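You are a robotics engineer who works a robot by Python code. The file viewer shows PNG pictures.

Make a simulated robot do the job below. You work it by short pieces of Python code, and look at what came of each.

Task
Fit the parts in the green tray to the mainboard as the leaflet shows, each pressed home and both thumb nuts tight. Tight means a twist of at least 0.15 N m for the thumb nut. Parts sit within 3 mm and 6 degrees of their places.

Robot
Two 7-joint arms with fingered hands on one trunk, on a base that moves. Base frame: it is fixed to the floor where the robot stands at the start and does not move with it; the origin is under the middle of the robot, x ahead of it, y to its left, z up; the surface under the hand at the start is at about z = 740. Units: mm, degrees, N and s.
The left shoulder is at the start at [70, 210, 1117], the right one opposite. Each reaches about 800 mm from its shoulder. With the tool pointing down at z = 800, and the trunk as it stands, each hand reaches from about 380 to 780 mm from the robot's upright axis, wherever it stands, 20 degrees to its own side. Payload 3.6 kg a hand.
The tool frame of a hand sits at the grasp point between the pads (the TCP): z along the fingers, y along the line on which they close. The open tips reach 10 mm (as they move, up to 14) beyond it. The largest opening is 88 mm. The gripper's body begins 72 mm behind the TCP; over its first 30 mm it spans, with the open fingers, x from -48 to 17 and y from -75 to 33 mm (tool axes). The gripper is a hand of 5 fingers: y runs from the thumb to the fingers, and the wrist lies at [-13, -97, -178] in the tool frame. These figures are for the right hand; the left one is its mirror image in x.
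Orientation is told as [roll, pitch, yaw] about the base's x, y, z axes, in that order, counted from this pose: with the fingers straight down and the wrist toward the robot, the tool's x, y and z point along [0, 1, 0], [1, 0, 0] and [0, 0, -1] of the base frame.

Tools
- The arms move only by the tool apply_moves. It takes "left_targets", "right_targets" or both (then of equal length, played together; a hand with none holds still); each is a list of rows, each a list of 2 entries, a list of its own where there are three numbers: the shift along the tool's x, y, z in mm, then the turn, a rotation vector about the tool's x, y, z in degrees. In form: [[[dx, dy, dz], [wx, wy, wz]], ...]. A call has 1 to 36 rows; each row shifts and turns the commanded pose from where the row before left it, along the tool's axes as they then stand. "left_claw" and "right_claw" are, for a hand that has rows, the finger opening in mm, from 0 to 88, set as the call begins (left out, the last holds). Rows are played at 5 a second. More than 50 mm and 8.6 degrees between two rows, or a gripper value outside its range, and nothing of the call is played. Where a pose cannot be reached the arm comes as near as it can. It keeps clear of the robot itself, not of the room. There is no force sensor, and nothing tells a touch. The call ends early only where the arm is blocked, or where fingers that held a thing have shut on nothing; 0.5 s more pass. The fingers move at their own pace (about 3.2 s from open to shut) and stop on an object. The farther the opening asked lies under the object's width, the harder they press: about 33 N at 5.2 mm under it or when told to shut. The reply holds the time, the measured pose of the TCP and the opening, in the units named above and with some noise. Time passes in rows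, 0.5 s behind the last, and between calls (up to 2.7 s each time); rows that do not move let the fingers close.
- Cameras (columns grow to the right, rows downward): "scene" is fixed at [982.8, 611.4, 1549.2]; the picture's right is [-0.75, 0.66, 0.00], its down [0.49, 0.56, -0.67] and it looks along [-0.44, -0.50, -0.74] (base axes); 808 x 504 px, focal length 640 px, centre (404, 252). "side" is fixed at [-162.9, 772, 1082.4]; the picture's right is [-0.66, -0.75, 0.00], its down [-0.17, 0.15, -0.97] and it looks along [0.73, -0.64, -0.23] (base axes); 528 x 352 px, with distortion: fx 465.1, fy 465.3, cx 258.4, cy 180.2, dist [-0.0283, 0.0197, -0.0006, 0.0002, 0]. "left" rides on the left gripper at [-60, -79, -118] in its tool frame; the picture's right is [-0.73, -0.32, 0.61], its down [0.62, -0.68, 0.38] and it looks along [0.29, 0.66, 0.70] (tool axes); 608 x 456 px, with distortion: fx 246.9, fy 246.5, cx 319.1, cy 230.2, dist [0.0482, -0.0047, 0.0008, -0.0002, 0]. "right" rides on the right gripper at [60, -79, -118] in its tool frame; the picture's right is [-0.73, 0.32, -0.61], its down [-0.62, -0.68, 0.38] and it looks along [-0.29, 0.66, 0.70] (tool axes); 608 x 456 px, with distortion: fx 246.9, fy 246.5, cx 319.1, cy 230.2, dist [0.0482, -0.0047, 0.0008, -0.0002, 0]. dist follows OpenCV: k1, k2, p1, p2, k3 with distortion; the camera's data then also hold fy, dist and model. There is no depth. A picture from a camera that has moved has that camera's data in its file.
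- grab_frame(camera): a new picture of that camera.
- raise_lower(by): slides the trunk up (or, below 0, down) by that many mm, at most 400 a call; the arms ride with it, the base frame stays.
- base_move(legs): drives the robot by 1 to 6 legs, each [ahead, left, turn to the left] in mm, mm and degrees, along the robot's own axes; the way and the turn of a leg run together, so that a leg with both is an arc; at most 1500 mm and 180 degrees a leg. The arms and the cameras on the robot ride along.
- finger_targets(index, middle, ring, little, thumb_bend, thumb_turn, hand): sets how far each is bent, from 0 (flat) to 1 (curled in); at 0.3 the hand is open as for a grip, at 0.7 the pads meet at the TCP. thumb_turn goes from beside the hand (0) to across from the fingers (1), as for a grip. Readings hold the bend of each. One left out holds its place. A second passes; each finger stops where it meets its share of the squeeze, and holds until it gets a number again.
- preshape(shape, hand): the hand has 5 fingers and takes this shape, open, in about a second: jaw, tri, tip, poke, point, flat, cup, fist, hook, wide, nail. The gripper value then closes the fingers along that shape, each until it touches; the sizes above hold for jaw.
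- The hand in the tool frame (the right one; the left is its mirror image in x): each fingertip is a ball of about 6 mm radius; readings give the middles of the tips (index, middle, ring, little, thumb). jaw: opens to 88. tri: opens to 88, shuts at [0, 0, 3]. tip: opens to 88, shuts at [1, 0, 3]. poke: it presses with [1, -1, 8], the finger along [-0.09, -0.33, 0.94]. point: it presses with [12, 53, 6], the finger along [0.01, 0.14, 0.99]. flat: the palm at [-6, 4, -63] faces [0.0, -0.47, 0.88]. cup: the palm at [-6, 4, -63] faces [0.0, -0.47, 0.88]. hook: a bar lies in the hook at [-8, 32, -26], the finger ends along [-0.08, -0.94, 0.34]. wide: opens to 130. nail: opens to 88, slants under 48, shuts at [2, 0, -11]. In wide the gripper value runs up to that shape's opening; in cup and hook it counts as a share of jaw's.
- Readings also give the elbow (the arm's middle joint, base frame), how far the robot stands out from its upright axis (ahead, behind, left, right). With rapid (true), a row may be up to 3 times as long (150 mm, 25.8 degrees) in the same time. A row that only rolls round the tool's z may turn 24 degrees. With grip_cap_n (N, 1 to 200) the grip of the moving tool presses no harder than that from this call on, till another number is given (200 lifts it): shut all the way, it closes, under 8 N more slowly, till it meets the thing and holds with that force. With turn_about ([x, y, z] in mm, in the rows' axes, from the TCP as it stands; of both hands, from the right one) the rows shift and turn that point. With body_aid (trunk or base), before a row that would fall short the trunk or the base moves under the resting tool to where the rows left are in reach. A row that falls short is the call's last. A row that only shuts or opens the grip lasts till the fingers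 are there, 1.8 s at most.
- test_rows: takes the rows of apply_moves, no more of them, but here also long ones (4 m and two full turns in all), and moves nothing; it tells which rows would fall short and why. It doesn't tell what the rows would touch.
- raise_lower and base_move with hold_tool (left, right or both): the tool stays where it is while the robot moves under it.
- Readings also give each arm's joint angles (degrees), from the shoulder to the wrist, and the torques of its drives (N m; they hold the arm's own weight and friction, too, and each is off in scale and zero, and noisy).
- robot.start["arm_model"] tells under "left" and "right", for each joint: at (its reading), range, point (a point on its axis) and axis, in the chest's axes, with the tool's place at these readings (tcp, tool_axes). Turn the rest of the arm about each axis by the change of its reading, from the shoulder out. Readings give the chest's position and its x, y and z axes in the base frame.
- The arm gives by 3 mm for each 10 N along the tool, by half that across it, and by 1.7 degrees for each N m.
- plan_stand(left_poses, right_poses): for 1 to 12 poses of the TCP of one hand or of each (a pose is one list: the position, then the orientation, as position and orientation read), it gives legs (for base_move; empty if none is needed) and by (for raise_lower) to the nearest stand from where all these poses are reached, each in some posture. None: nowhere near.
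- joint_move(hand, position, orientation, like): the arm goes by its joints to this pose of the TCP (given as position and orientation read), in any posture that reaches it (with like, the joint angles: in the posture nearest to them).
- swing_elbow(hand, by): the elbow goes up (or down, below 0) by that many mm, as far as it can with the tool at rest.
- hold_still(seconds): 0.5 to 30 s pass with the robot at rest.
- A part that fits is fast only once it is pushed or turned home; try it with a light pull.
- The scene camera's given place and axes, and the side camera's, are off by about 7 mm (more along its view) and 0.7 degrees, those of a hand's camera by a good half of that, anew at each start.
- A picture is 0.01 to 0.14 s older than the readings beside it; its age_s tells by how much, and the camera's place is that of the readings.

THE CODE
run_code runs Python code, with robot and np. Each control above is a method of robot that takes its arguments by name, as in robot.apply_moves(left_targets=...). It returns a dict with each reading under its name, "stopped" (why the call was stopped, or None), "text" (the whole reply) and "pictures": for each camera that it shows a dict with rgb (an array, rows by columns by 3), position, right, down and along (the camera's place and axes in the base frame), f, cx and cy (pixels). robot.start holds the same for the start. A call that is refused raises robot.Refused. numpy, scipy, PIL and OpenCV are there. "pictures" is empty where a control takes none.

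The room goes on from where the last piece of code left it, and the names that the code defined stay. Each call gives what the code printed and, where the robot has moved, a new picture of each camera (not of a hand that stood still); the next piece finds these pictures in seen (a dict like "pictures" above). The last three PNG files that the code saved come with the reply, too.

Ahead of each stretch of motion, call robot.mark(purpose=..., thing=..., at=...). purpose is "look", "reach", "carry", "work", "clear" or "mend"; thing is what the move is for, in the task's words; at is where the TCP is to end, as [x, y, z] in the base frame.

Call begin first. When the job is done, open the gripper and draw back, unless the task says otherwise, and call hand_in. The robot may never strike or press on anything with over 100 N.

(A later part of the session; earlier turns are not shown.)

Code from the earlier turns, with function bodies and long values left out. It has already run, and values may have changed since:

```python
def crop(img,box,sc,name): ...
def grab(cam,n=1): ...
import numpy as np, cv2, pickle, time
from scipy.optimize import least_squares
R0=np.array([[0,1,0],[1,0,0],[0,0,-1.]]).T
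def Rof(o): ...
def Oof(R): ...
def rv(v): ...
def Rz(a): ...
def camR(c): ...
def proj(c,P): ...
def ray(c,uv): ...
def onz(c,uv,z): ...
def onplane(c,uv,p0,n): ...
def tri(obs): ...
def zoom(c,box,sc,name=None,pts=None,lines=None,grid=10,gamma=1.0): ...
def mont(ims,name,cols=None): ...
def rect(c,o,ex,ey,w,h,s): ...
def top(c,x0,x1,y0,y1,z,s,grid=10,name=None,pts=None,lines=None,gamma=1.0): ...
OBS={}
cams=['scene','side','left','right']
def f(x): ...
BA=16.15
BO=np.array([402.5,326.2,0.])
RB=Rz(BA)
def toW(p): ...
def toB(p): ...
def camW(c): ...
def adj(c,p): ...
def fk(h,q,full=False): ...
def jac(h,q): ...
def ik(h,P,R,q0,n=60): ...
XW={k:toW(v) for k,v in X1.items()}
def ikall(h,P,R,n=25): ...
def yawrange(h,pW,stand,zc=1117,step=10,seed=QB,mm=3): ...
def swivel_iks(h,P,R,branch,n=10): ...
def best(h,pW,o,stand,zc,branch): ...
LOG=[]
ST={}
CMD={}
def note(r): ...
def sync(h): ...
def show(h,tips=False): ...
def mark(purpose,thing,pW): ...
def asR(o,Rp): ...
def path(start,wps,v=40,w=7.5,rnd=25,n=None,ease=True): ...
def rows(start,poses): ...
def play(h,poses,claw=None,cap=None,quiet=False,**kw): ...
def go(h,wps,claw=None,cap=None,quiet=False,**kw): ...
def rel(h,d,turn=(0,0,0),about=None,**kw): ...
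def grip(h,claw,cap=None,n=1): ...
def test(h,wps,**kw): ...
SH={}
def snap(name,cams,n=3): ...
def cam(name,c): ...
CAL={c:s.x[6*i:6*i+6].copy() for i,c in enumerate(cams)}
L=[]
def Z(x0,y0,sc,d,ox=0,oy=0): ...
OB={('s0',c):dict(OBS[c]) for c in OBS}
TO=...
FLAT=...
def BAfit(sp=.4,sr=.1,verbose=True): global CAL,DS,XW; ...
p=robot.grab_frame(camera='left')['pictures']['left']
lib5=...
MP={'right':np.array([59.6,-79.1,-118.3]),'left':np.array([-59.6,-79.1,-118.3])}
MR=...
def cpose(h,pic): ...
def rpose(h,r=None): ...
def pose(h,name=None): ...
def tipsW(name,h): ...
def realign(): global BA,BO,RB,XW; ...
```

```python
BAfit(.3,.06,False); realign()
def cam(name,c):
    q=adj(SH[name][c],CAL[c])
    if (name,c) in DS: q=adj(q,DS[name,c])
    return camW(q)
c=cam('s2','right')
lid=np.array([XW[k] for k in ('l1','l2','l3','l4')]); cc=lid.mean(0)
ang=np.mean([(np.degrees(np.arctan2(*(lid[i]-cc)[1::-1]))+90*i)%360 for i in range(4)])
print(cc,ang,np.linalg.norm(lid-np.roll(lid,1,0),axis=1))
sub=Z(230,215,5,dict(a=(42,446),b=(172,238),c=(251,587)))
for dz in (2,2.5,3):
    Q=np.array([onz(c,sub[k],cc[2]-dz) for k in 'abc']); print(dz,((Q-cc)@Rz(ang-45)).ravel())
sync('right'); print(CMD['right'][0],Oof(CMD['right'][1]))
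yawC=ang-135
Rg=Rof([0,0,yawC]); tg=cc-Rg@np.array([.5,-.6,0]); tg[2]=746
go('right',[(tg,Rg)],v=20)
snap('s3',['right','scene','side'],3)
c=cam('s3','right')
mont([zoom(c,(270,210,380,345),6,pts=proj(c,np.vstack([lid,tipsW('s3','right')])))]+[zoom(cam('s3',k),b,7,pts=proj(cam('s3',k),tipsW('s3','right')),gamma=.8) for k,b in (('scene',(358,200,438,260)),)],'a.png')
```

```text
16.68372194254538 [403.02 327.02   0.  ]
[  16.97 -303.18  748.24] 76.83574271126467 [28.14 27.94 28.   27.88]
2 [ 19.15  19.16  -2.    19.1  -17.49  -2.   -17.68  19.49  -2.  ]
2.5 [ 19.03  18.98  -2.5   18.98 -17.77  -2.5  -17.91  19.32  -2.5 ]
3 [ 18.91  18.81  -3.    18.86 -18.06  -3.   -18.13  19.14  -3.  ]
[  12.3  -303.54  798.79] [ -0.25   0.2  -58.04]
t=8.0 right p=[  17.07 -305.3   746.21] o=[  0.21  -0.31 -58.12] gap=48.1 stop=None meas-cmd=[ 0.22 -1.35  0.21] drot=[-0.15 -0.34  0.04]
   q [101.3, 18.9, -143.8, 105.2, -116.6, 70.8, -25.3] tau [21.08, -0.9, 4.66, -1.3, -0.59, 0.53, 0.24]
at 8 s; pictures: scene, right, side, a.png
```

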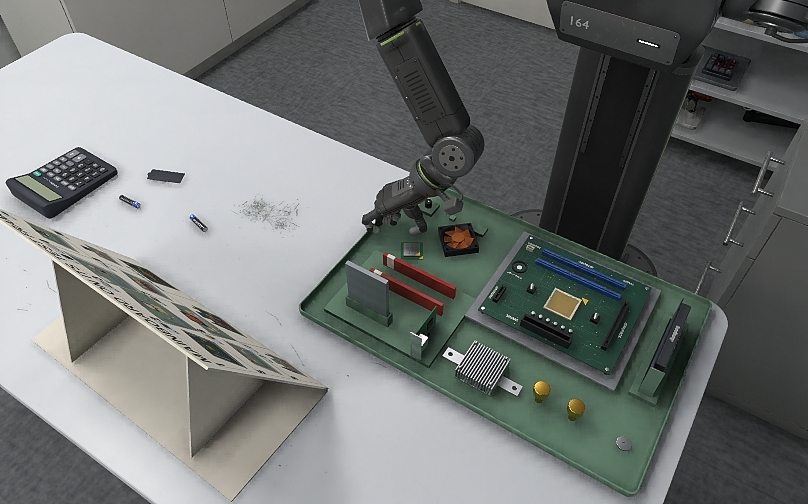

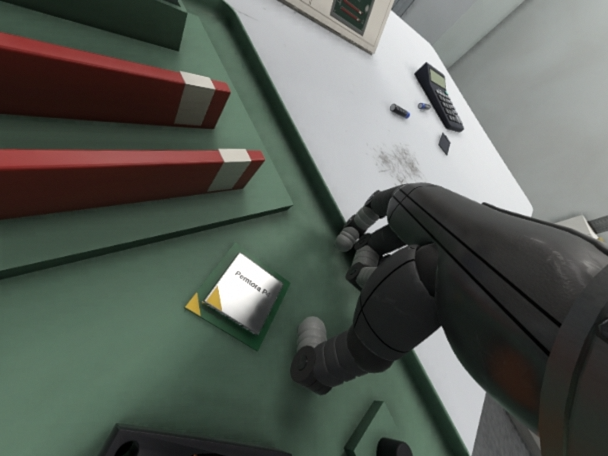

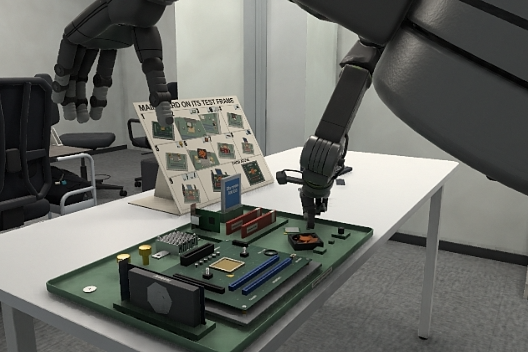

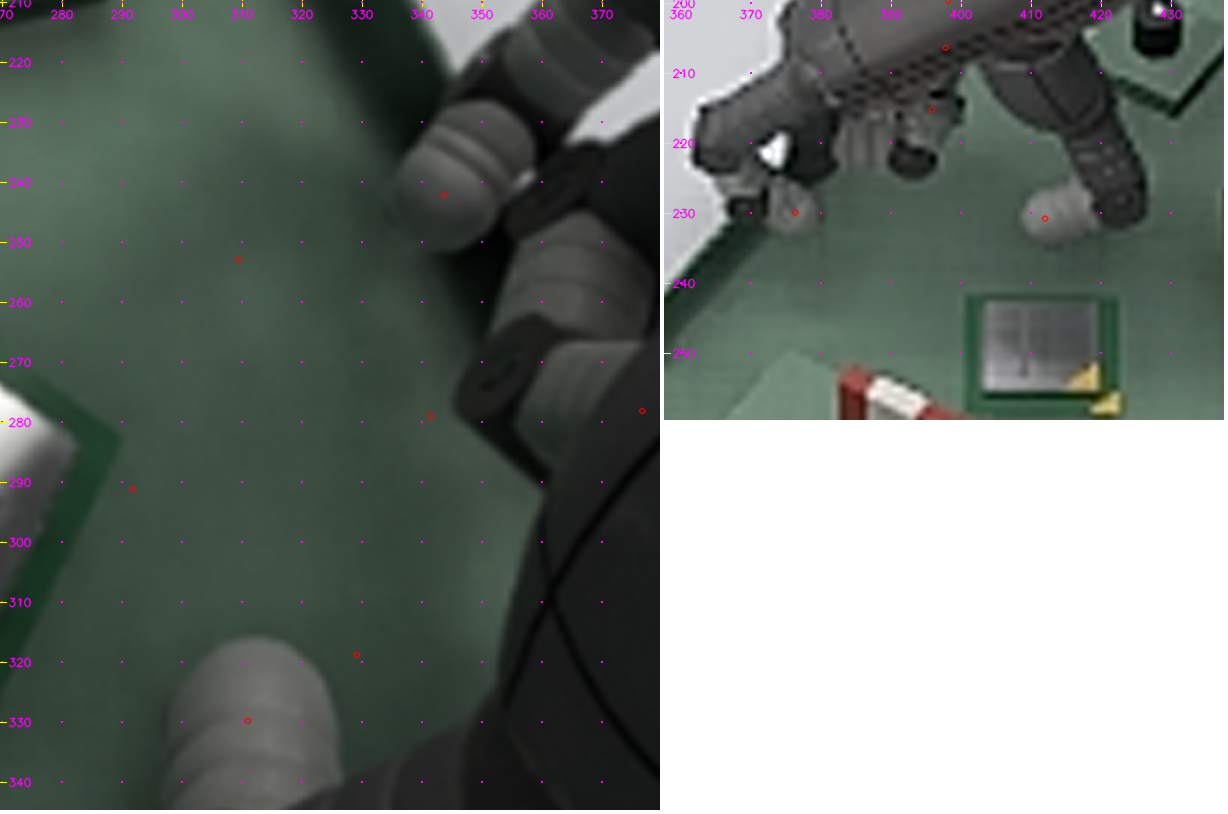

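```python
c=cam('s3','right'); pp=proj(c,np.array(list(XW.values())))
d=np.abs(SH['s3']['scene']['rgb'].astype(int)-SH['s2']['scene']['rgb'].astype(int)).clip(0,85).astype(np.uint8)*3
mont([zoom(c,(178,240,298,355),5.5),zoom(c,(170,60,300,220),4,pts=pp),zoom(d,(290,160,740,504),1.2,grid=0)],'a.png',2)
```

```text
at 8 s; pictures: a.png
```

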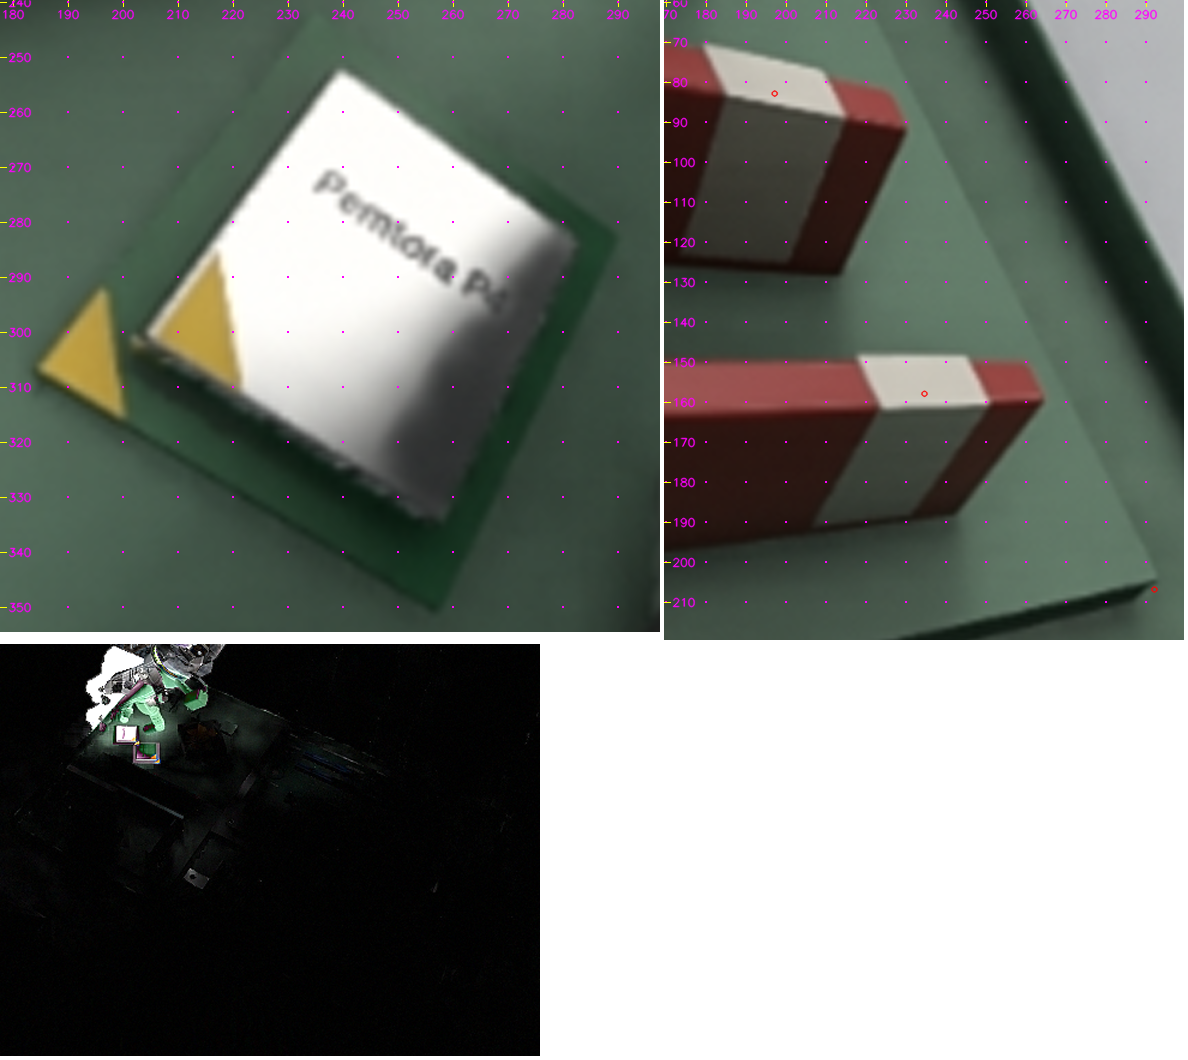

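```python
OB['s3','right']={**Z(178,240,5.5,dict(m1=(143,333),m2=(340,69),m3=(578,240),m4=(443,523))),**Z(170,60,4,dict(wF=(774.5,81),wN=(924,381),pNR=(1157,577)),664)}
OB['s0','scene'].update(Z(358,200,7,dict(m3=(984,302),m4=(1098,302),m1=(1099,388),m2=(983,389)),664))
FLAT[4]+=['m1','m2','m3','m4']
BAfit(.5,.12)
lid=np.array([XW[k] for k in ('m1','m2','m3','m4')]); cc=lid.mean(0)
ang=np.mean([(np.degrees(np.arctan2(*(lid[i]-cc)[1::-1]))+90*i)%360 for i in range(4)])
print(cc,ang,np.linalg.norm(lid-np.roll(lid,1,0),axis=1))
def tpose(h,c):
    "tool pose from a true (located) camera in W"
    Rn=camR(c)@rv(CAL[h][3:6]).T; pn=c['position']-Rn@CAL[h][:3]; R=Rn@MR[h].T; return pn-R@MP[h],R
for n in ('s2','s3'):
    for nm,a in (('cam',pose('right',n)),('read',rpose('right',SH[n]['st'])),('true',tpose('right',cam(n,'right')))): print(n,nm,a[0],Oof(a[1]))
print('cmd',CMD['right'][0],Oof(CMD['right'][1]))
```

```text
cost 90.54898128911205 dof 268
[[ 0.48  1.65 -5.32 -0.65  0.03 -0.3 ]
 [ 0.56 -1.71  2.27  0.11 -0.08 -0.14]
 [ 2.46 -0.86 -0.88 -0.5  -0.32 -0.27]
 [-3.12 -2.59  1.6   0.35  0.14  0.14]]
sd [[0.67 0.62 0.92 0.14 0.14 0.11]
 [0.48 0.46 0.59 0.13 0.13 0.11]] [0.66 0.71 0.91]
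{('s0', 'left'): array([-0.18,  0.1 , -0.53, -0.08, -0.06,  0.04]), ('s0', 'right'): array([-0.06,  0.3 , -0.  , -0.  ,  0.02, -0.1 ]), ('s1', 'right'): array([-0.14, -0.17,  0.15,  0.01,  0.04,  0.02]), ('s1', 'left'): array([-0.08, -0.41,  0.41,  0.05, -0.07, -0.08]), ('s2', 'right'): array([ 0.21, -0.54,  0.03,  0.08,  0.05,  0.08]), ('s3', 'right'): array([ 0.1 ,  0.61,  0.02, -0.1 , -0.05,  0.01])}
{('s0', 'scene'): 0.23, ('s0', 'left'): 0.22, ('s0', 'side'): 0.2, ('s0', 'right'): 0.21, ('s1', 'right'): 0.21, ('s1', 'left'): 0.15, ('s2', 'right'): 0.19, ('s3', 'right'): 0.11, ('s2', 'right', 'right'): [[0.6, -0.3], [-1.0, 1.5]], ('s2', 'scene', 'right'): [[0.1, -0.3], [-0.1, -0.5]], ('s2', 'side', 'right'): [[-0.8, 0.6]], ('s0', 'right', 'right'): [[0.8, -1.3], [-0.2, -1.0], [-0.8, 0.1]], ('s0', 'left', 'left'): [[-0.5, 0.9], [0.4, 0.0], [1.5, -0.1]], ('s1', 'side', 'left'): [[0.3, 0.2], [0.3, 0.2], [-1.2, 0.0]], ('s0', 'side', 'left'): [[0.1, -0.1], [-1.4, 0.1]], ('s1', 'side', 'right'): [[0.6, -0.1], [-0.3, 0.0]], ('s1', 'scene', 'right'): [[-0.4, -1.4]]}
[  30.99 -261.13  748.87] 77.02113290971282 [28.59 27.41 27.73 27.68]
s2 cam [  12.3  -303.54  798.79] [ -0.25   0.2  -58.04]
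s2 read [  14.7  -304.77  799.4 ] [  0.     0.2  -57.98]
s2 true [  12.84 -303.97  799.2 ] [ -0.2    0.09 -58.06]
s3 cam [  17.07 -305.3   746.21] [  0.21  -0.31 -58.12]
s3 read [  17.82 -306.22  745.7 ] [  0.3   -0.3  -58.08]
s3 true [  16.3  -305.04  745.88] [  0.22  -0.21 -58.18]
cmd [  16.86 -303.96  746.  ] [  0.     0.   -58.16]
at 8 s; pictures: none, as the robot has not moved
```

```python
CMD['right']=tpose('right',cam('s3','right'))
yawC=ang-135; Rg=Rof([0,0,yawC]); tg=cc-Rg@np.array([.5,-.6,0]); tg[2]=743
mark('reach','processor',tg)
p=CMD['right'][0]
go('right',[(p+[2,6,8],None),(tg+[0,0,11],Rg),(tg,Rg)],v=18,rnd=8)
snap('s4',['right','scene','side'],3)
c=cam('s4','right')
mont([zoom(c,(270,210,380,345),6,pts=proj(c,np.vstack([lid,tipsW('s4','right')])))]+[zoom(cam('s4',k),b,7,pts=proj(cam('s4',k),tipsW('s4','right')),gamma=.8) for k,b in (('scene',(373,215,453,275)),)],'a.png')
```

```text
t=9.4 right p=[  32.63 -262.49  744.72] o=[  0.02   0.18 -58.16] gap=48.1 stop=None meas-cmd=[ 1.74 -0.59  1.72] drot=[ 0.17  0.08 -0.18]
   q [98.6, 13.0, -139.7, 98.2, -111.9, 72.4, -27.8] tau [18.15, -0.53, 4.47, -0.56, -0.41, 0.25, 0.13]
at 9 s; pictures: scene, right, side, a.png
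```

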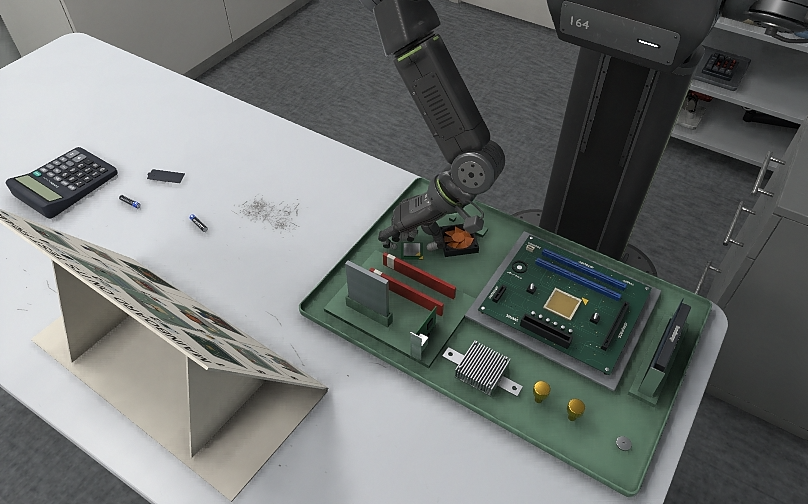

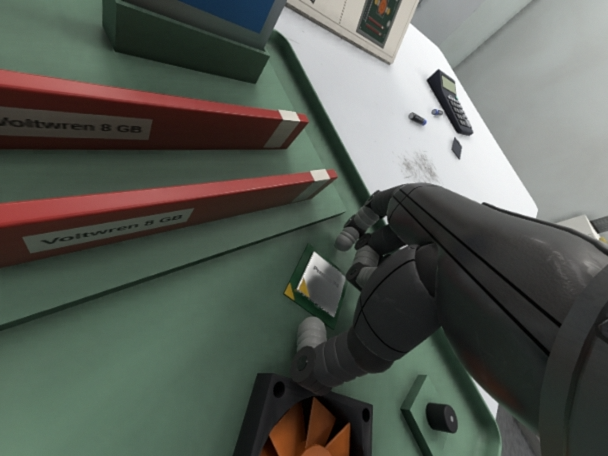

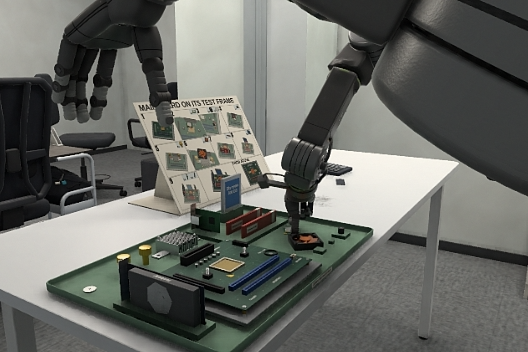

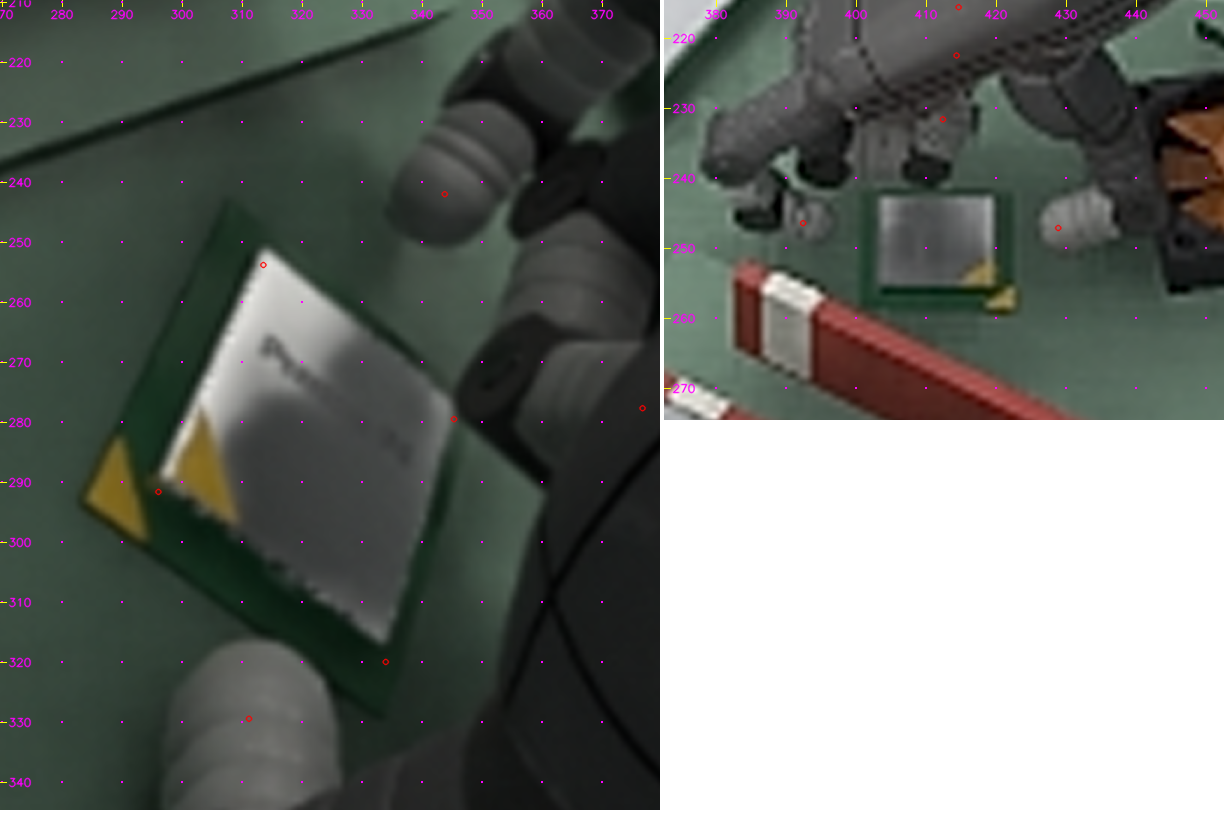

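```python
c=cam('s4','right'); pp=proj(c,np.array(list(XW.values())))
mont([zoom(c,(235,320,470,456),4,pts=pp,gamma=.55),zoom(c,(270,100,360,225),3.5,pts=pp),zoom(cam('s4','side'),(280,205,345,255),7,gamma=.55),zoom(cam('s2','side'),(280,205,345,255),7,gamma=.55),zoom(cam('s2','scene'),(400,180,440,220),8,gamma=.55)],'a.png',2)
```

```text
at 9 s; pictures: a.png
```

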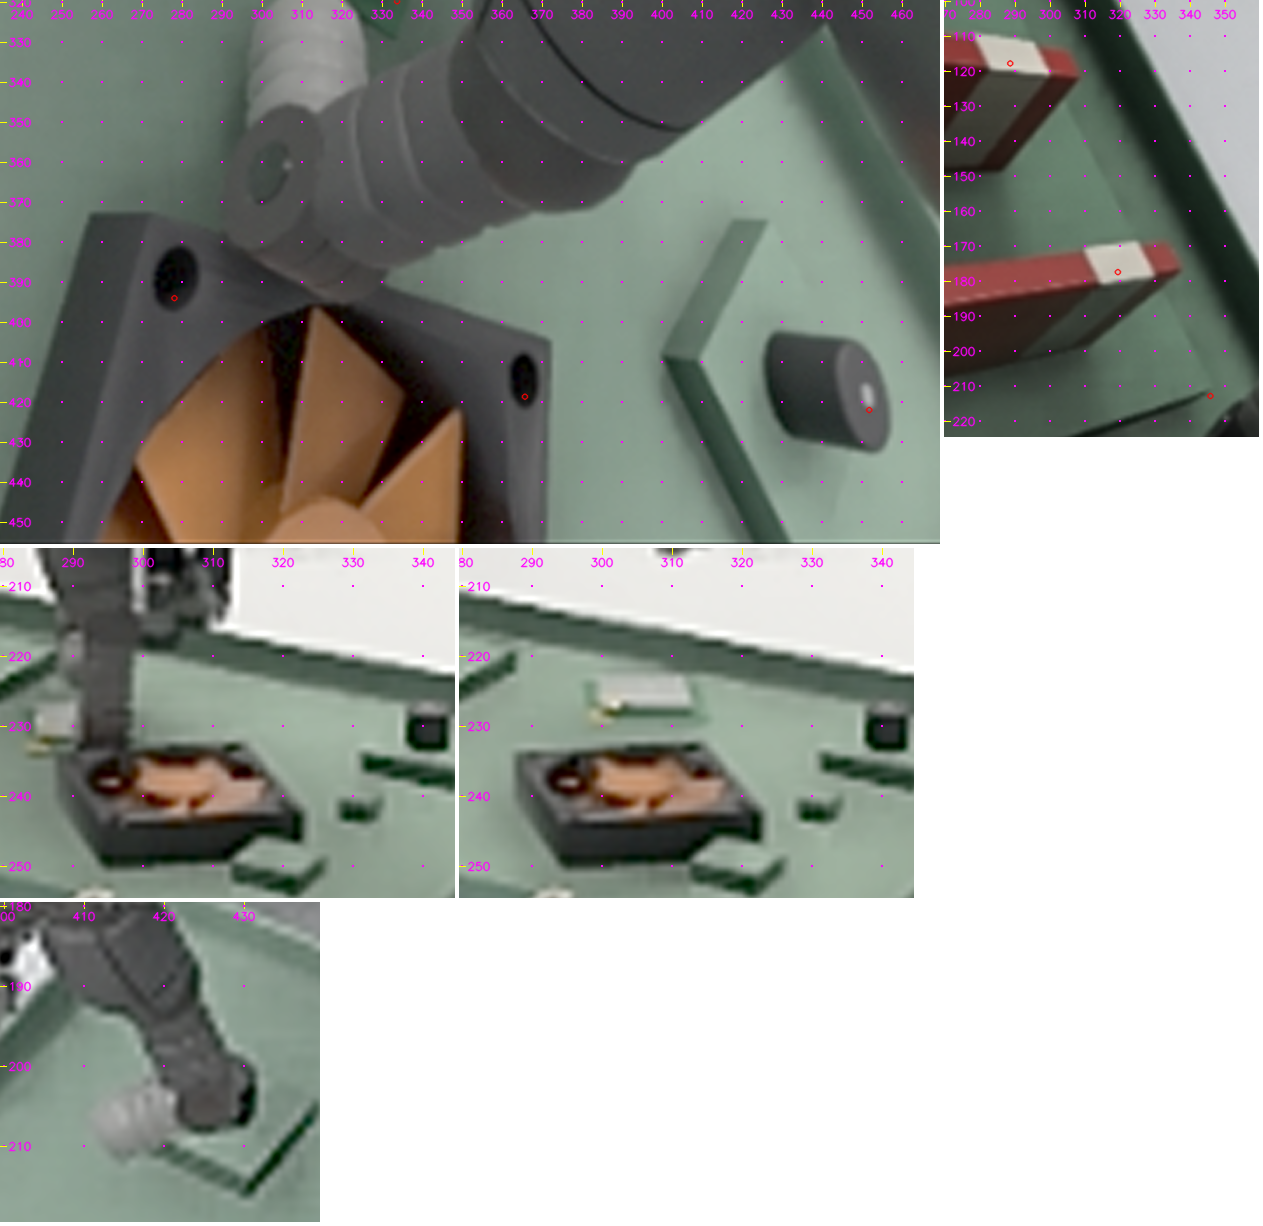

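```python
OB['s4','right']={**Z(270,210,6,dict(m1=(158,479),m2=(263,246),m3=(456,405),m4=(386,646))),**Z(235,320,4,dict(f1=(176,278),f2=(524,381),beep=(868,396))),**Z(270,100,3.5,dict(wF=(1013,55),wN=(1120,263),pNR=(1210,388)),944)}
BAfit(.5,.12,False); print(DS['s4','right'],CAL['right'])
p,R=tpose('right',cam('s4','right')); print(p,Oof(R),'cmd',CMD['right'][0])
lid=np.array([XW[k] for k in ('m1','m2','m3','m4')]); cc=lid.mean(0); print(cc,'in tool',(cc-p)@R,(lid-p)@R)
k,res=tri([(cam('s2','right'),(302,362.5)),(cam('s2','scene'),(430.3,203.5))]); p2,R2=tpose('right',cam('s2','right')); kt=(k-p2)@R2; print('thumb cap',kt,res)
c=cam('s4','right'); E=np.array([onz(c,uv,XW['f1'][2]) for uv in Z(235,320,4,dict(a=(155,214),b=(551,341))).values()]); print('fan edge',E,(E-p)@R)
print([XW[k] for k in ('f1','f2','f4','beep')])
```

```text
[-0.13  0.88 -0.25 -0.09 -0.03 -0.05] [-3.15 -2.47  1.5   0.36  0.16  0.14]
[  31.7  -261.89  744.4 ] [ -0.02   0.28 -58.17] cmd [  30.89 -261.9   743.  ]
[  31.14 -261.31  748.73] in tool [-0.17 -0.81 -4.32] [[ 14.   -14.64  -4.26]
 [ 13.98  13.08  -4.39]
 [-14.01  13.05  -4.39]
 [-14.63 -14.75  -4.24]]
thumb cap [ 15.74 -54.   -37.8 ] [-0.35  0.11 -1.2  -1.4 ]
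fan edge [[  12.76 -208.1   759.01]
 [ -29.23 -246.2   759.01]] [[ 12.28 -55.75 -14.35]
 [-43.49 -45.54 -14.37]]
[array([   6.7 , -207.48,  759.01]), array([ -29.1 , -240.05,  759.02]), array([ -25.37, -171.03,  759.02]), array([ -69.32, -289.8 ,  764.  ])]
at 9 s; pictures: none, as the robot has not moved
```

```python
def tl(h,ds):
    p,R=CMD[h]; out=[]
    for d in ds: p=p+R@np.array(d,float); out.append((p,R))
    return out
CMD['right']=tpose('right',cam('s4','right'))
play('right',tl('right',[[-.3,.5,1.5],[-.3,.7,2],[0,1.8,1.5],[0,1.2,1.2]]),claw=42)
snap('s5',['right','scene'],3)
c=cam('s5','right')
mont([zoom(c,(255,205,380,405),4,pts=proj(c,np.vstack([lid,tipsW('s5','right'),XW['f1'],XW['pNR']])),gamma=.7)]+[zoom(cam('s5',k),b,7,pts=proj(cam('s5',k),tipsW('s5','right')),gamma=.7) for k,b in (('scene',(373,215,453,275)),)],'a.png')
```

```text
t=10.8 right p=[  34.75 -265.42  739.3 ] o=[  0.2   -0.22 -58.21] gap=44.1 stop=None meas-cmd=[1.37 0.33 1.11] drot=[-0.3  -0.45 -0.05]
   q [97.8, 13.1, -140.2, 97.3, -112.6, 71.9, -27.9] tau [19.74, -1.34, 4.42, -1.7, -0.29, 0.03, 0.2]
   tips [[-0.3, 27.7, -11.0], [-7.2, -3.2, -39.8], [-21.1, -6.3, -47.0], [-32.0, -6.7, -52.1], [1.4, -27.5, -11.9]] bend [0.56, 0.93, 0.95, 0.96, 0.38, 1.0]
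at 11 s; pictures: scene, right, side, a.png
```

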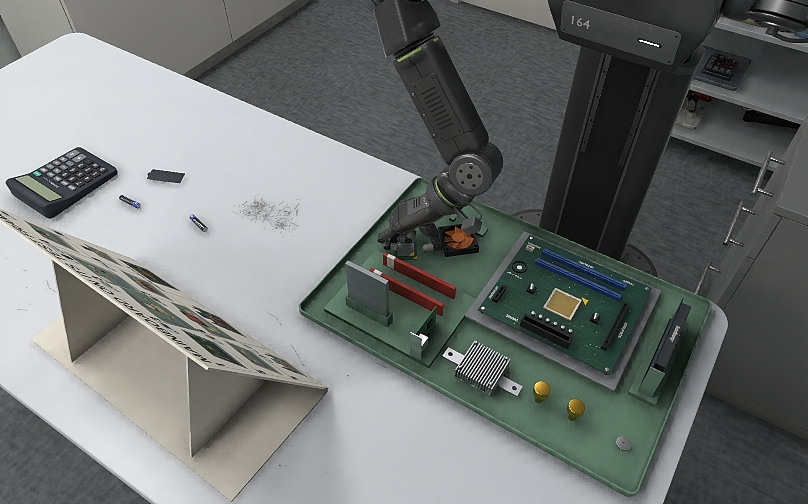

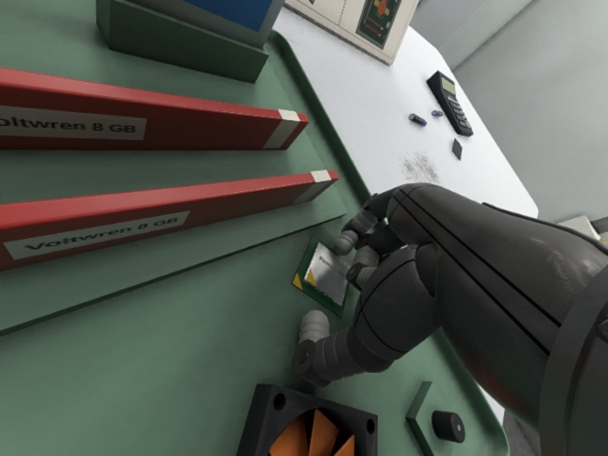

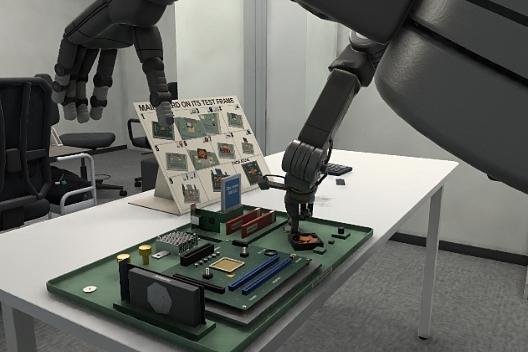

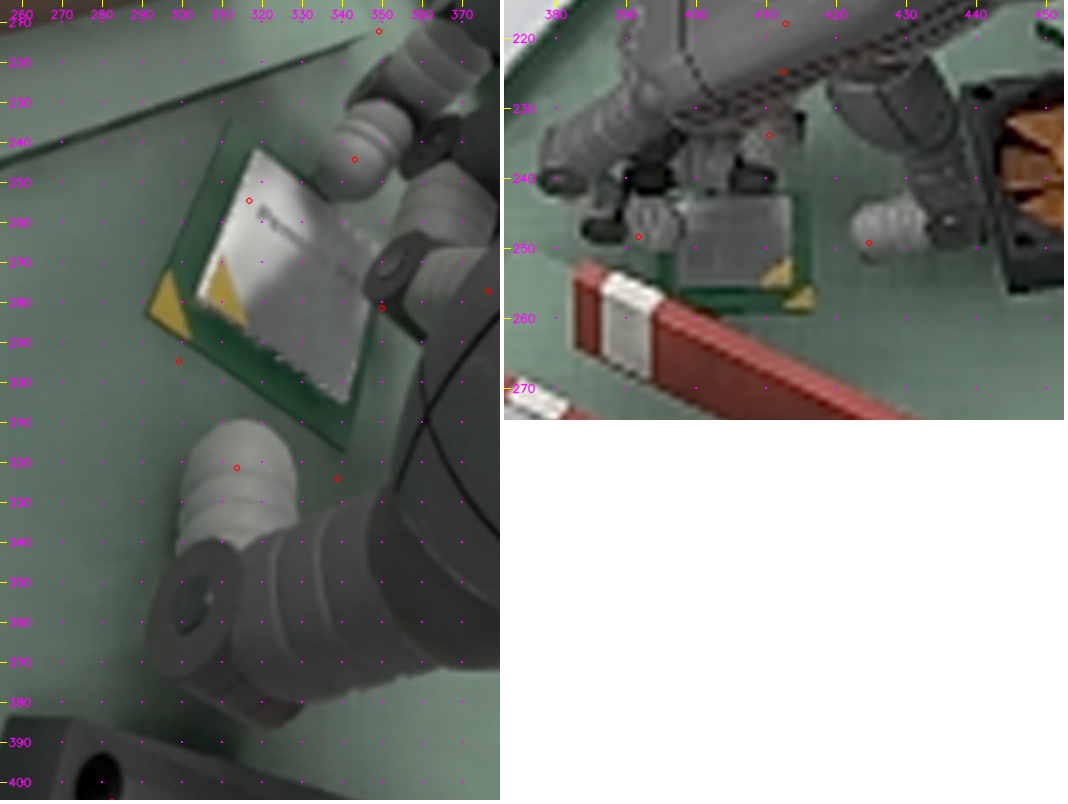

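```python
lib6=r'''
from scipy.ndimage import map_coordinates
def seg(a,b,t0=.08,t1=.92,step=1.5):
    a=np.array(a,float);b=np.array(b,float); n=max(2,int(np.linalg.norm(b-a)*(t1-t0)/step)); t=np.linspace(t0,t1,n)[:,None]
    return np.stack([a+(b-a)*t,np.tile((b-a)/np.linalg.norm(b-a),(n,1))],1)
def segn(a,b,n,t0=.08,t1=.92):
    a=np.array(a,float);b=np.array(b,float); t=np.linspace(t0,t1,n)[:,None]
    return np.stack([a+(b-a)*t,np.tile((b-a)/np.linalg.norm(b-a),(n,1))],1)
def circ(c,r,n=36,a0=0,a1=360):
    a=np.radians(np.linspace(a0,a1,n,endpoint=False)); z=0*a
    return np.stack([np.array(c,float)+r*np.stack([np.cos(a),np.sin(a),z],1),np.stack([-np.sin(a),np.cos(a),z],1)],1)
def rct(u0,u1,v0,v1,z,nu=12,nv=12,sides='NLFR'):
    d=dict(N=((u0,v1,z),(u0,v0,z),nv),R=((u0,v0,z),(u1,v0,z),nu),F=((u1,v0,z),(u1,v1,z),nv),L=((u1,v1,z),(u0,v1,z),nu))
    return np.concatenate([segn(*d[s],*((.12,.88) if d[s][2]>3 else (.35,.65))) for s in sides])
def xf(E,p,R): return np.stack([E[:,0]@R.T+p,E[:,1]@R.T],1)
def cat(*a): return np.concatenate(a)
def findedge(c,E,rad,mask=None,thr=3.):
    uv=proj(c,E[:,0]); t=proj(c,E[:,0]+.05*E[:,1])-uv; t/=np.linalg.norm(t,axis=1,keepdims=True); n=np.stack([-t[:,1],t[:,0]],1)
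    s=np.arange(-rad-1,rad+1.01,.2); img=c.get('feat',c['rgb']).astype(np.float32)
    if img.ndim==2: img=img[...,None]
    pr=0
    for k in (-.8,0,.8):
        q=(uv[:,None]+s[None,:,None]*n[:,None]+k*t[:,None]).astype(np.float32)
        pr=pr+cv2.remap(img,q[...,0],q[...,1],cv2.INTER_CUBIC).reshape(len(uv),len(s),-1)/3
    g=np.sqrt(((pr[:,6:]-pr[:,:-6])**2).mean(-1))/1.2; s2=s[3:-3]
    pk=(g[:,1:-1]>=g[:,:-2])&(g[:,1:-1]>g[:,2:]); sc=g[:,1:-1]*pk*np.exp(-.5*(s2[1:-1]/(rad*.8))**2); i=sc.argmax(1)+1; r=np.arange(len(uv))
    a,b,d=g[r,i-1],g[r,i],g[r,i+1]; off=s2[i]+.2*.5*(a-d)/np.minimum(a-2*b+d,-1e-6)
    H,W=img.shape[:2]; ok=(sc.max(1)>0)&(b>thr)&(uv[:,0]>rad+2)&(uv[:,0]<W-rad-3)&(uv[:,1]>rad+2)&(uv[:,1]<H-rad-3)&(((E[:,0]-c['position'])@c['along'])>.45*np.linalg.norm(E[:,0]-c['position'],axis=1))
    mask=c.get('mask') if mask is None else mask
    if mask is not None: ok&=~mask[np.clip(uv[:,1].round(),0,H-1).astype(int),np.clip(uv[:,0].round(),0,W-1).astype(int)]
    return uv+off[:,None]*n,n,ok*np.minimum(1,b/15)
def efit(model,x0,sig,rads=(4,2.5,1.5,1.2),extra=None,se=.5,verbose=True,prior=None):
    """model(x)->list of (cam,edges)"""
    x=np.array(x0,float); x0=x.copy() if prior is None else np.array(prior,float); sig=np.array(sig,float)
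    for rad in rads:
        M=[findedge(c,E,rad) for c,E in model(x)]
        def f(x):
            r=[np.nan_to_num(((proj(c,E[:,0])-m[0])*m[1]).sum(1))*m[2]/se for (c,E),m in zip(model(x),M)]
            r=np.concatenate(r); k=max(.6,rad/2.2); r=np.sign(r)*k*np.sqrt(np.log1p((r/k)**2))
            return np.concatenate([r,(x-x0)/sig]+([extra(x)] if extra else []))
        s=least_squares(f,x); x=s.x
    sd=np.sqrt(np.diag(np.linalg.inv(s.jac.T@s.jac)))
    st=[]
    for (c,E),m in zip(model(x),M):
        e=((proj(c,E[:,0])-m[0])*m[1]).sum(1)[m[2]>0]; st.append((len(e),len(E),round(float(np.median(np.abs(e))),2) if len(e) else None))
    if verbose: print('x',x,'\n  sd',sd,st)
    return x
def ov(c,E,sc=4,pad=12,box=None,gamma=.7,grid=10):
    uv=proj(c,E[:,0]); H,W=c['rgb'].shape[:2]
    if box is None: box=(max(0,uv[:,0].min()-pad),max(0,uv[:,1].min()-pad),min(W,uv[:,0].max()+pad),min(H,uv[:,1].max()+pad))
    box=[int(b) for b in box]; o=zoom(c,box,sc,gamma=gamma,grid=grid)
    for p in uv:
        X,Y=((p-box[:2]+.5)*sc-1).round().astype(int)
        if 0<=X<o.shape[1]-1 and 0<=Y<o.shape[0]-1: o[Y:Y+2,X:X+2]=(0,255,255)
    return o
def camT(name,h):
    "hand camera in a frame that is the tool frame turned so that it reads like W at yaw 0 (u=tool y, v=tool x, up=-tool z)"
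    q=dict(SH[name][h]); q['position']=R0@MP[h]; q['right'],q['down'],q['along']=(R0@MR[h]).T; return adj(q,CAL[h])
def tpose(h,c):
    Rn=camR(c)@rv(CAL[h][3:6]).T; pn=c['position']-Rn@CAL[h][:3]; R=Rn@MR[h].T; return pn-R@MP[h],R
def camat(name,h,p,R):
    q=dict(SH[name][h]); q['position']=p+R@MP[h]; q['right'],q['down'],q['along']=(R@MR[h]).T; return adj(q,CAL[h])
def tl(h,ds):
    p,R=CMD[h]; out=[]
    for d in ds: p=p+R@np.array(d,float); out.append((p,R))
    return out
'''
open('lib6.py','w').write(lib6); exec(lib6)
def cpuE(a=14,b=18.75,d=2.5,s1='NLFR',s2='NLFR'): return cat(rct(-a,a,-a,a,0,16,16,s1),rct(-b,b,-b,b,-d,16,16,s2))
# learn the processor's shape from s3 and s4
cs=[cam('s3','right'),cam('s4','right'),cam('s3','scene')]
m=lambda x:[(c,xf(cpuE(*x[4:7]),x[:3],Rz(x[3]))) for c in cs]
xc=efit(m,[*cc,yawC,14,18.75,2.5],[2,2,.3,2,1,1,1],rads=(2,1.5,1.2))
L=[ov(c,E,4) for c,E in m(xc)[:2]]
for n,x0 in (('s4',[-.8,-.2,4.3,0,0,0]),('s5',[5.5,0,9.5,0,0,0])):
    c=camT(n,'right'); m2=lambda x:[(c,xf(cpuE(*xc[4:7]),x[:3],rv(x[3:])))]
    x=efit(m2,x0,[3,3,1,3,3,3]); L.append(ov(*m2(x)[0],5))
mont(L,'a.png',4)
```

```text
x [  31.21 -261.43  748.67  -58.19   14.08   18.94    3.45] 
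  sd [0.05 0.1  0.14 0.23 0.05 0.05 0.13] [(111, 128, 0.64), (126, 128, 0.27), (128, 128, 0.19)]
x [-1.09 -0.3   3.96 -1.57  3.88 -1.47] 
  sd [0.33 0.27 0.53 0.5  0.4  0.34] [(117, 128, 0.15)]
x [4.74 0.91 8.74 0.09 1.84 1.36] 
  sd [0.36 0.27 0.51 0.51 0.54 0.43] [(121, 128, 0.21)]
at 11 s; pictures: a.png
```

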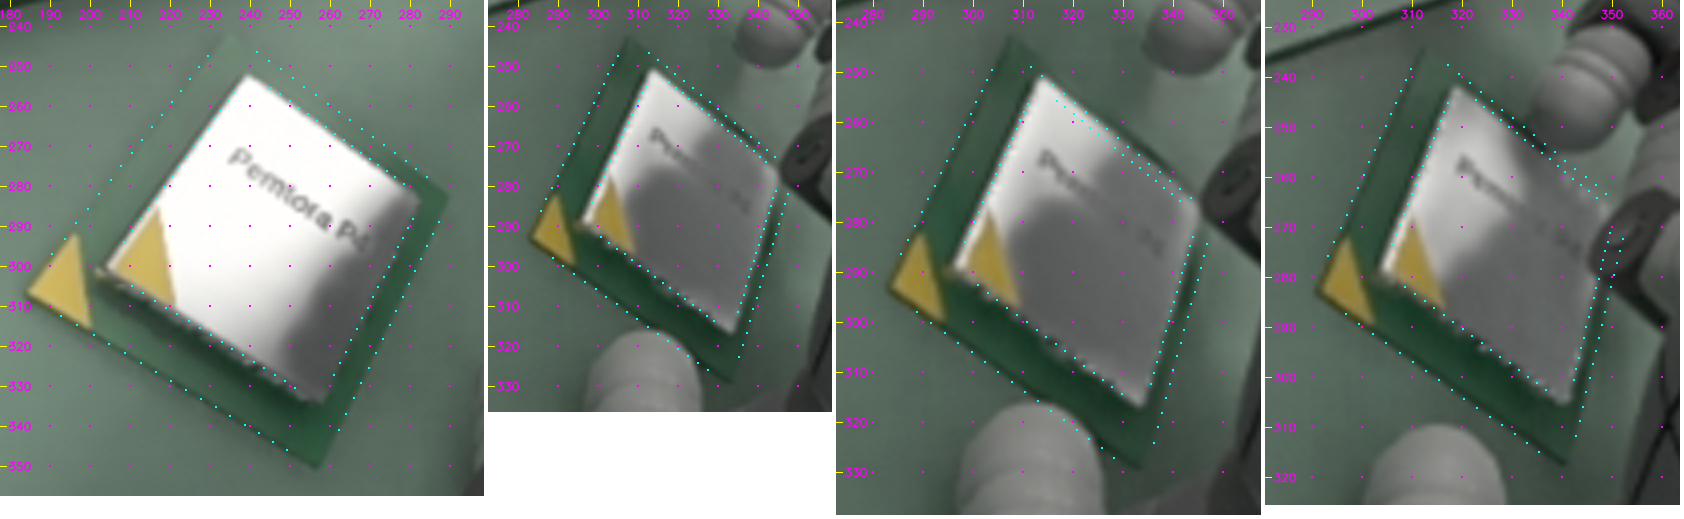

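```python
grip('right',0,5)
snap('s6',['right'],2)
mark('carry','processor',[14.8,0,765])
play('right',tl('right',[[0,0,-4],[0,0,-8],[0,0,-8]])); show('right',True)
snap('s7',['right','scene','side'],3)
mont([zoom(cam('s6','right'),(275,225,370,345),4.5,gamma=.7),zoom(cam('s7','right'),(275,225,370,345),4.5,gamma=.7),zoom(cam('s7','scene'),(378,212,448,262),7,gamma=.7),zoom(cam('s7','side'),(265,195,325,240),7,gamma=.7)],'a.png',2)
```

```text
t=12.5 right p=[  33.71 -265.88  739.18] o=[  0.12   0.06 -58.23] gap=32.7 stop=None meas-cmd=[ 0.33 -0.13  1.  ] drot=[-0.11 -0.24 -0.06]
   q [97.9, 13.2, -140.2, 97.3, -112.6, 71.7, -28.0] tau [17.33, -0.72, 3.9, -1.75, -0.18, 0.03, 0.11]
   tips [[0.3, 21.7, -11.2], [-6.9, -2.9, -45.7], [-20.2, -5.4, -49.7], [-30.3, -7.6, -56.0], [0.8, -23.8, -10.6]] bend [0.66, 0.97, 0.98, 0.99, 0.44, 1.0]
t=13.6 right p=[  32.99 -266.6   757.2 ] o=[  0.15   0.17 -58.21] gap=31.9 stop=None meas-cmd=[-0.45 -0.76 -0.98] drot=[ 0.   -0.2  -0.04]
   q [100.4, 14.2, -139.4, 99.7, -111.4, 72.8, -28.7] tau [22.19, -0.84, 5.47, -1.8, -0.46, 0.56, 0.19]
t=13.6 right p=[  32.99 -266.6   757.2 ] o=[  0.15   0.17 -58.21] gap=31.9 stop=None meas-cmd=[-0.45 -0.76 -0.98] drot=[ 0.   -0.2  -0.04]
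   q [100.4, 14.2, -139.4, 99.7, -111.4, 72.8, -28.7] tau [22.19, -0.84, 5.47, -1.8, -0.46, 0.56, 0.19]
   tips [[2.8, 22.3, -11.1], [-6.8, -2.1, -47.5], [-21.0, -4.0, -53.7], [-30.3, -4.6, -57.8], [1.0, -23.2, -10.8]] bend [0.66, 1.0, 1.0, 1.0, 0.45, 1.0]
at 14 s; pictures: scene, right, side, a.png
```

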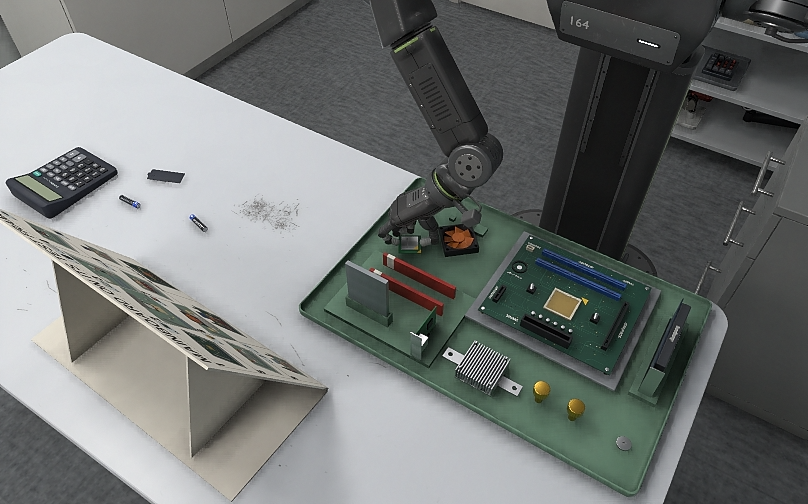

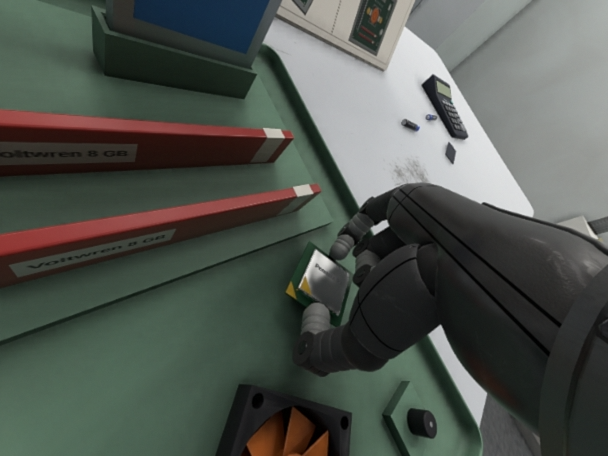

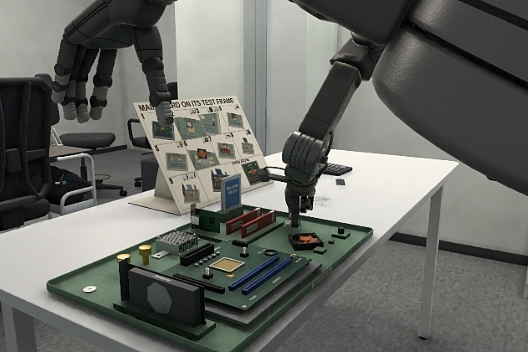

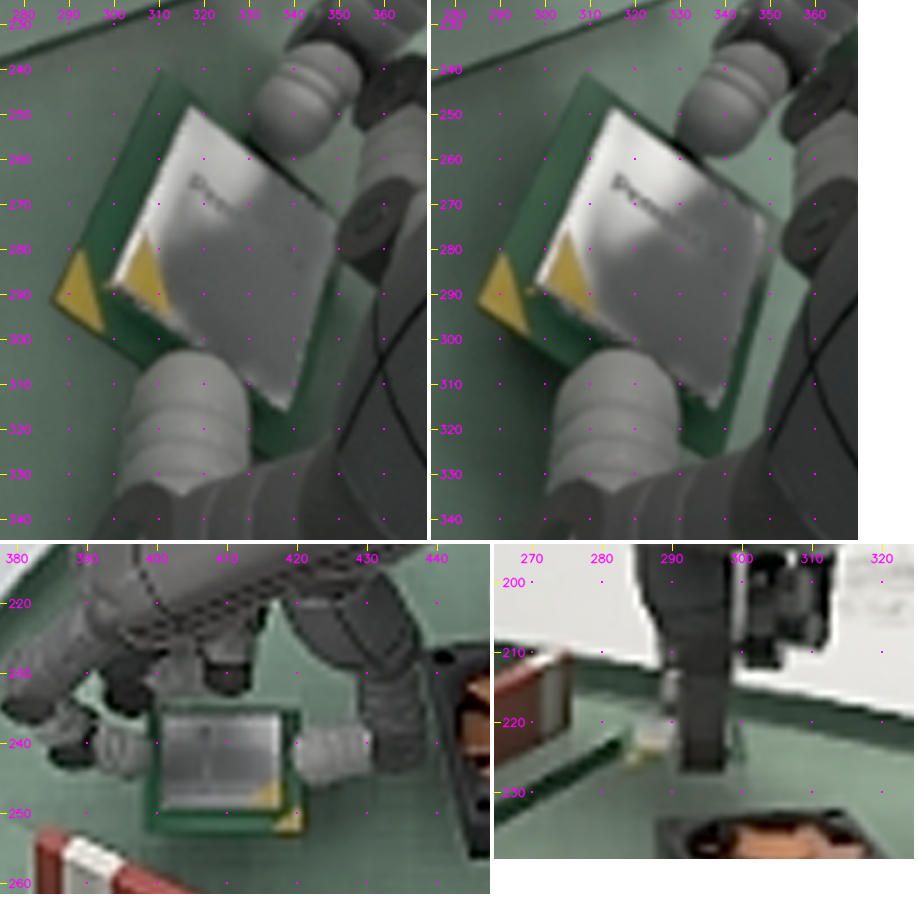

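```python
p=CMD['right'][0]
go('right',[(p+[0,8,50],None),([15,-60,825],[0,0,-8]),([15,0,812],[0,0,0]),([15,0,780],None)],v=25,w=6,rnd=30)
show('right',True)
snap('s8',['right','scene','side','left'],3)
c=cam('s8','right')
zoom(c,(100,130,440,456),3.4,'a.png',pts=proj(c,np.array(list(XW.values()))),gamma=.7);
```

```text
t=17.3 right p=[ 14.5   -0.89 779.11] o=[-0.31 -0.06  0.12] gap=31.9 stop=None meas-cmd=[-0.5  -0.89 -0.89] drot=[-0.31 -0.06  0.12]
   q [86.4, -3.8, -116.1, 88.9, -132.8, 71.9, -71.0] tau [19.43, -1.99, 7.29, -1.1, -0.83, 0.19, 0.25]
t=17.3 right p=[ 14.5   -0.89 779.11] o=[-0.31 -0.06  0.12] gap=31.9 stop=None meas-cmd=[-0.5  -0.89 -0.89] drot=[-0.31 -0.06  0.12]
   q [86.4, -3.8, -116.1, 88.9, -132.8, 71.9, -71.0] tau [19.43, -1.99, 7.29, -1.1, -0.83, 0.19, 0.25]
   tips [[2.8, 22.3, -11.1], [-6.8, -2.1, -47.5], [-21.0, -4.0, -53.7], [-30.3, -4.6, -57.8], [1.0, -23.2, -10.8]] bend [0.66, 1.0, 1.0, 1.0, 0.45, 1.0]
at 17 s; pictures: scene, right, side, a.png
```

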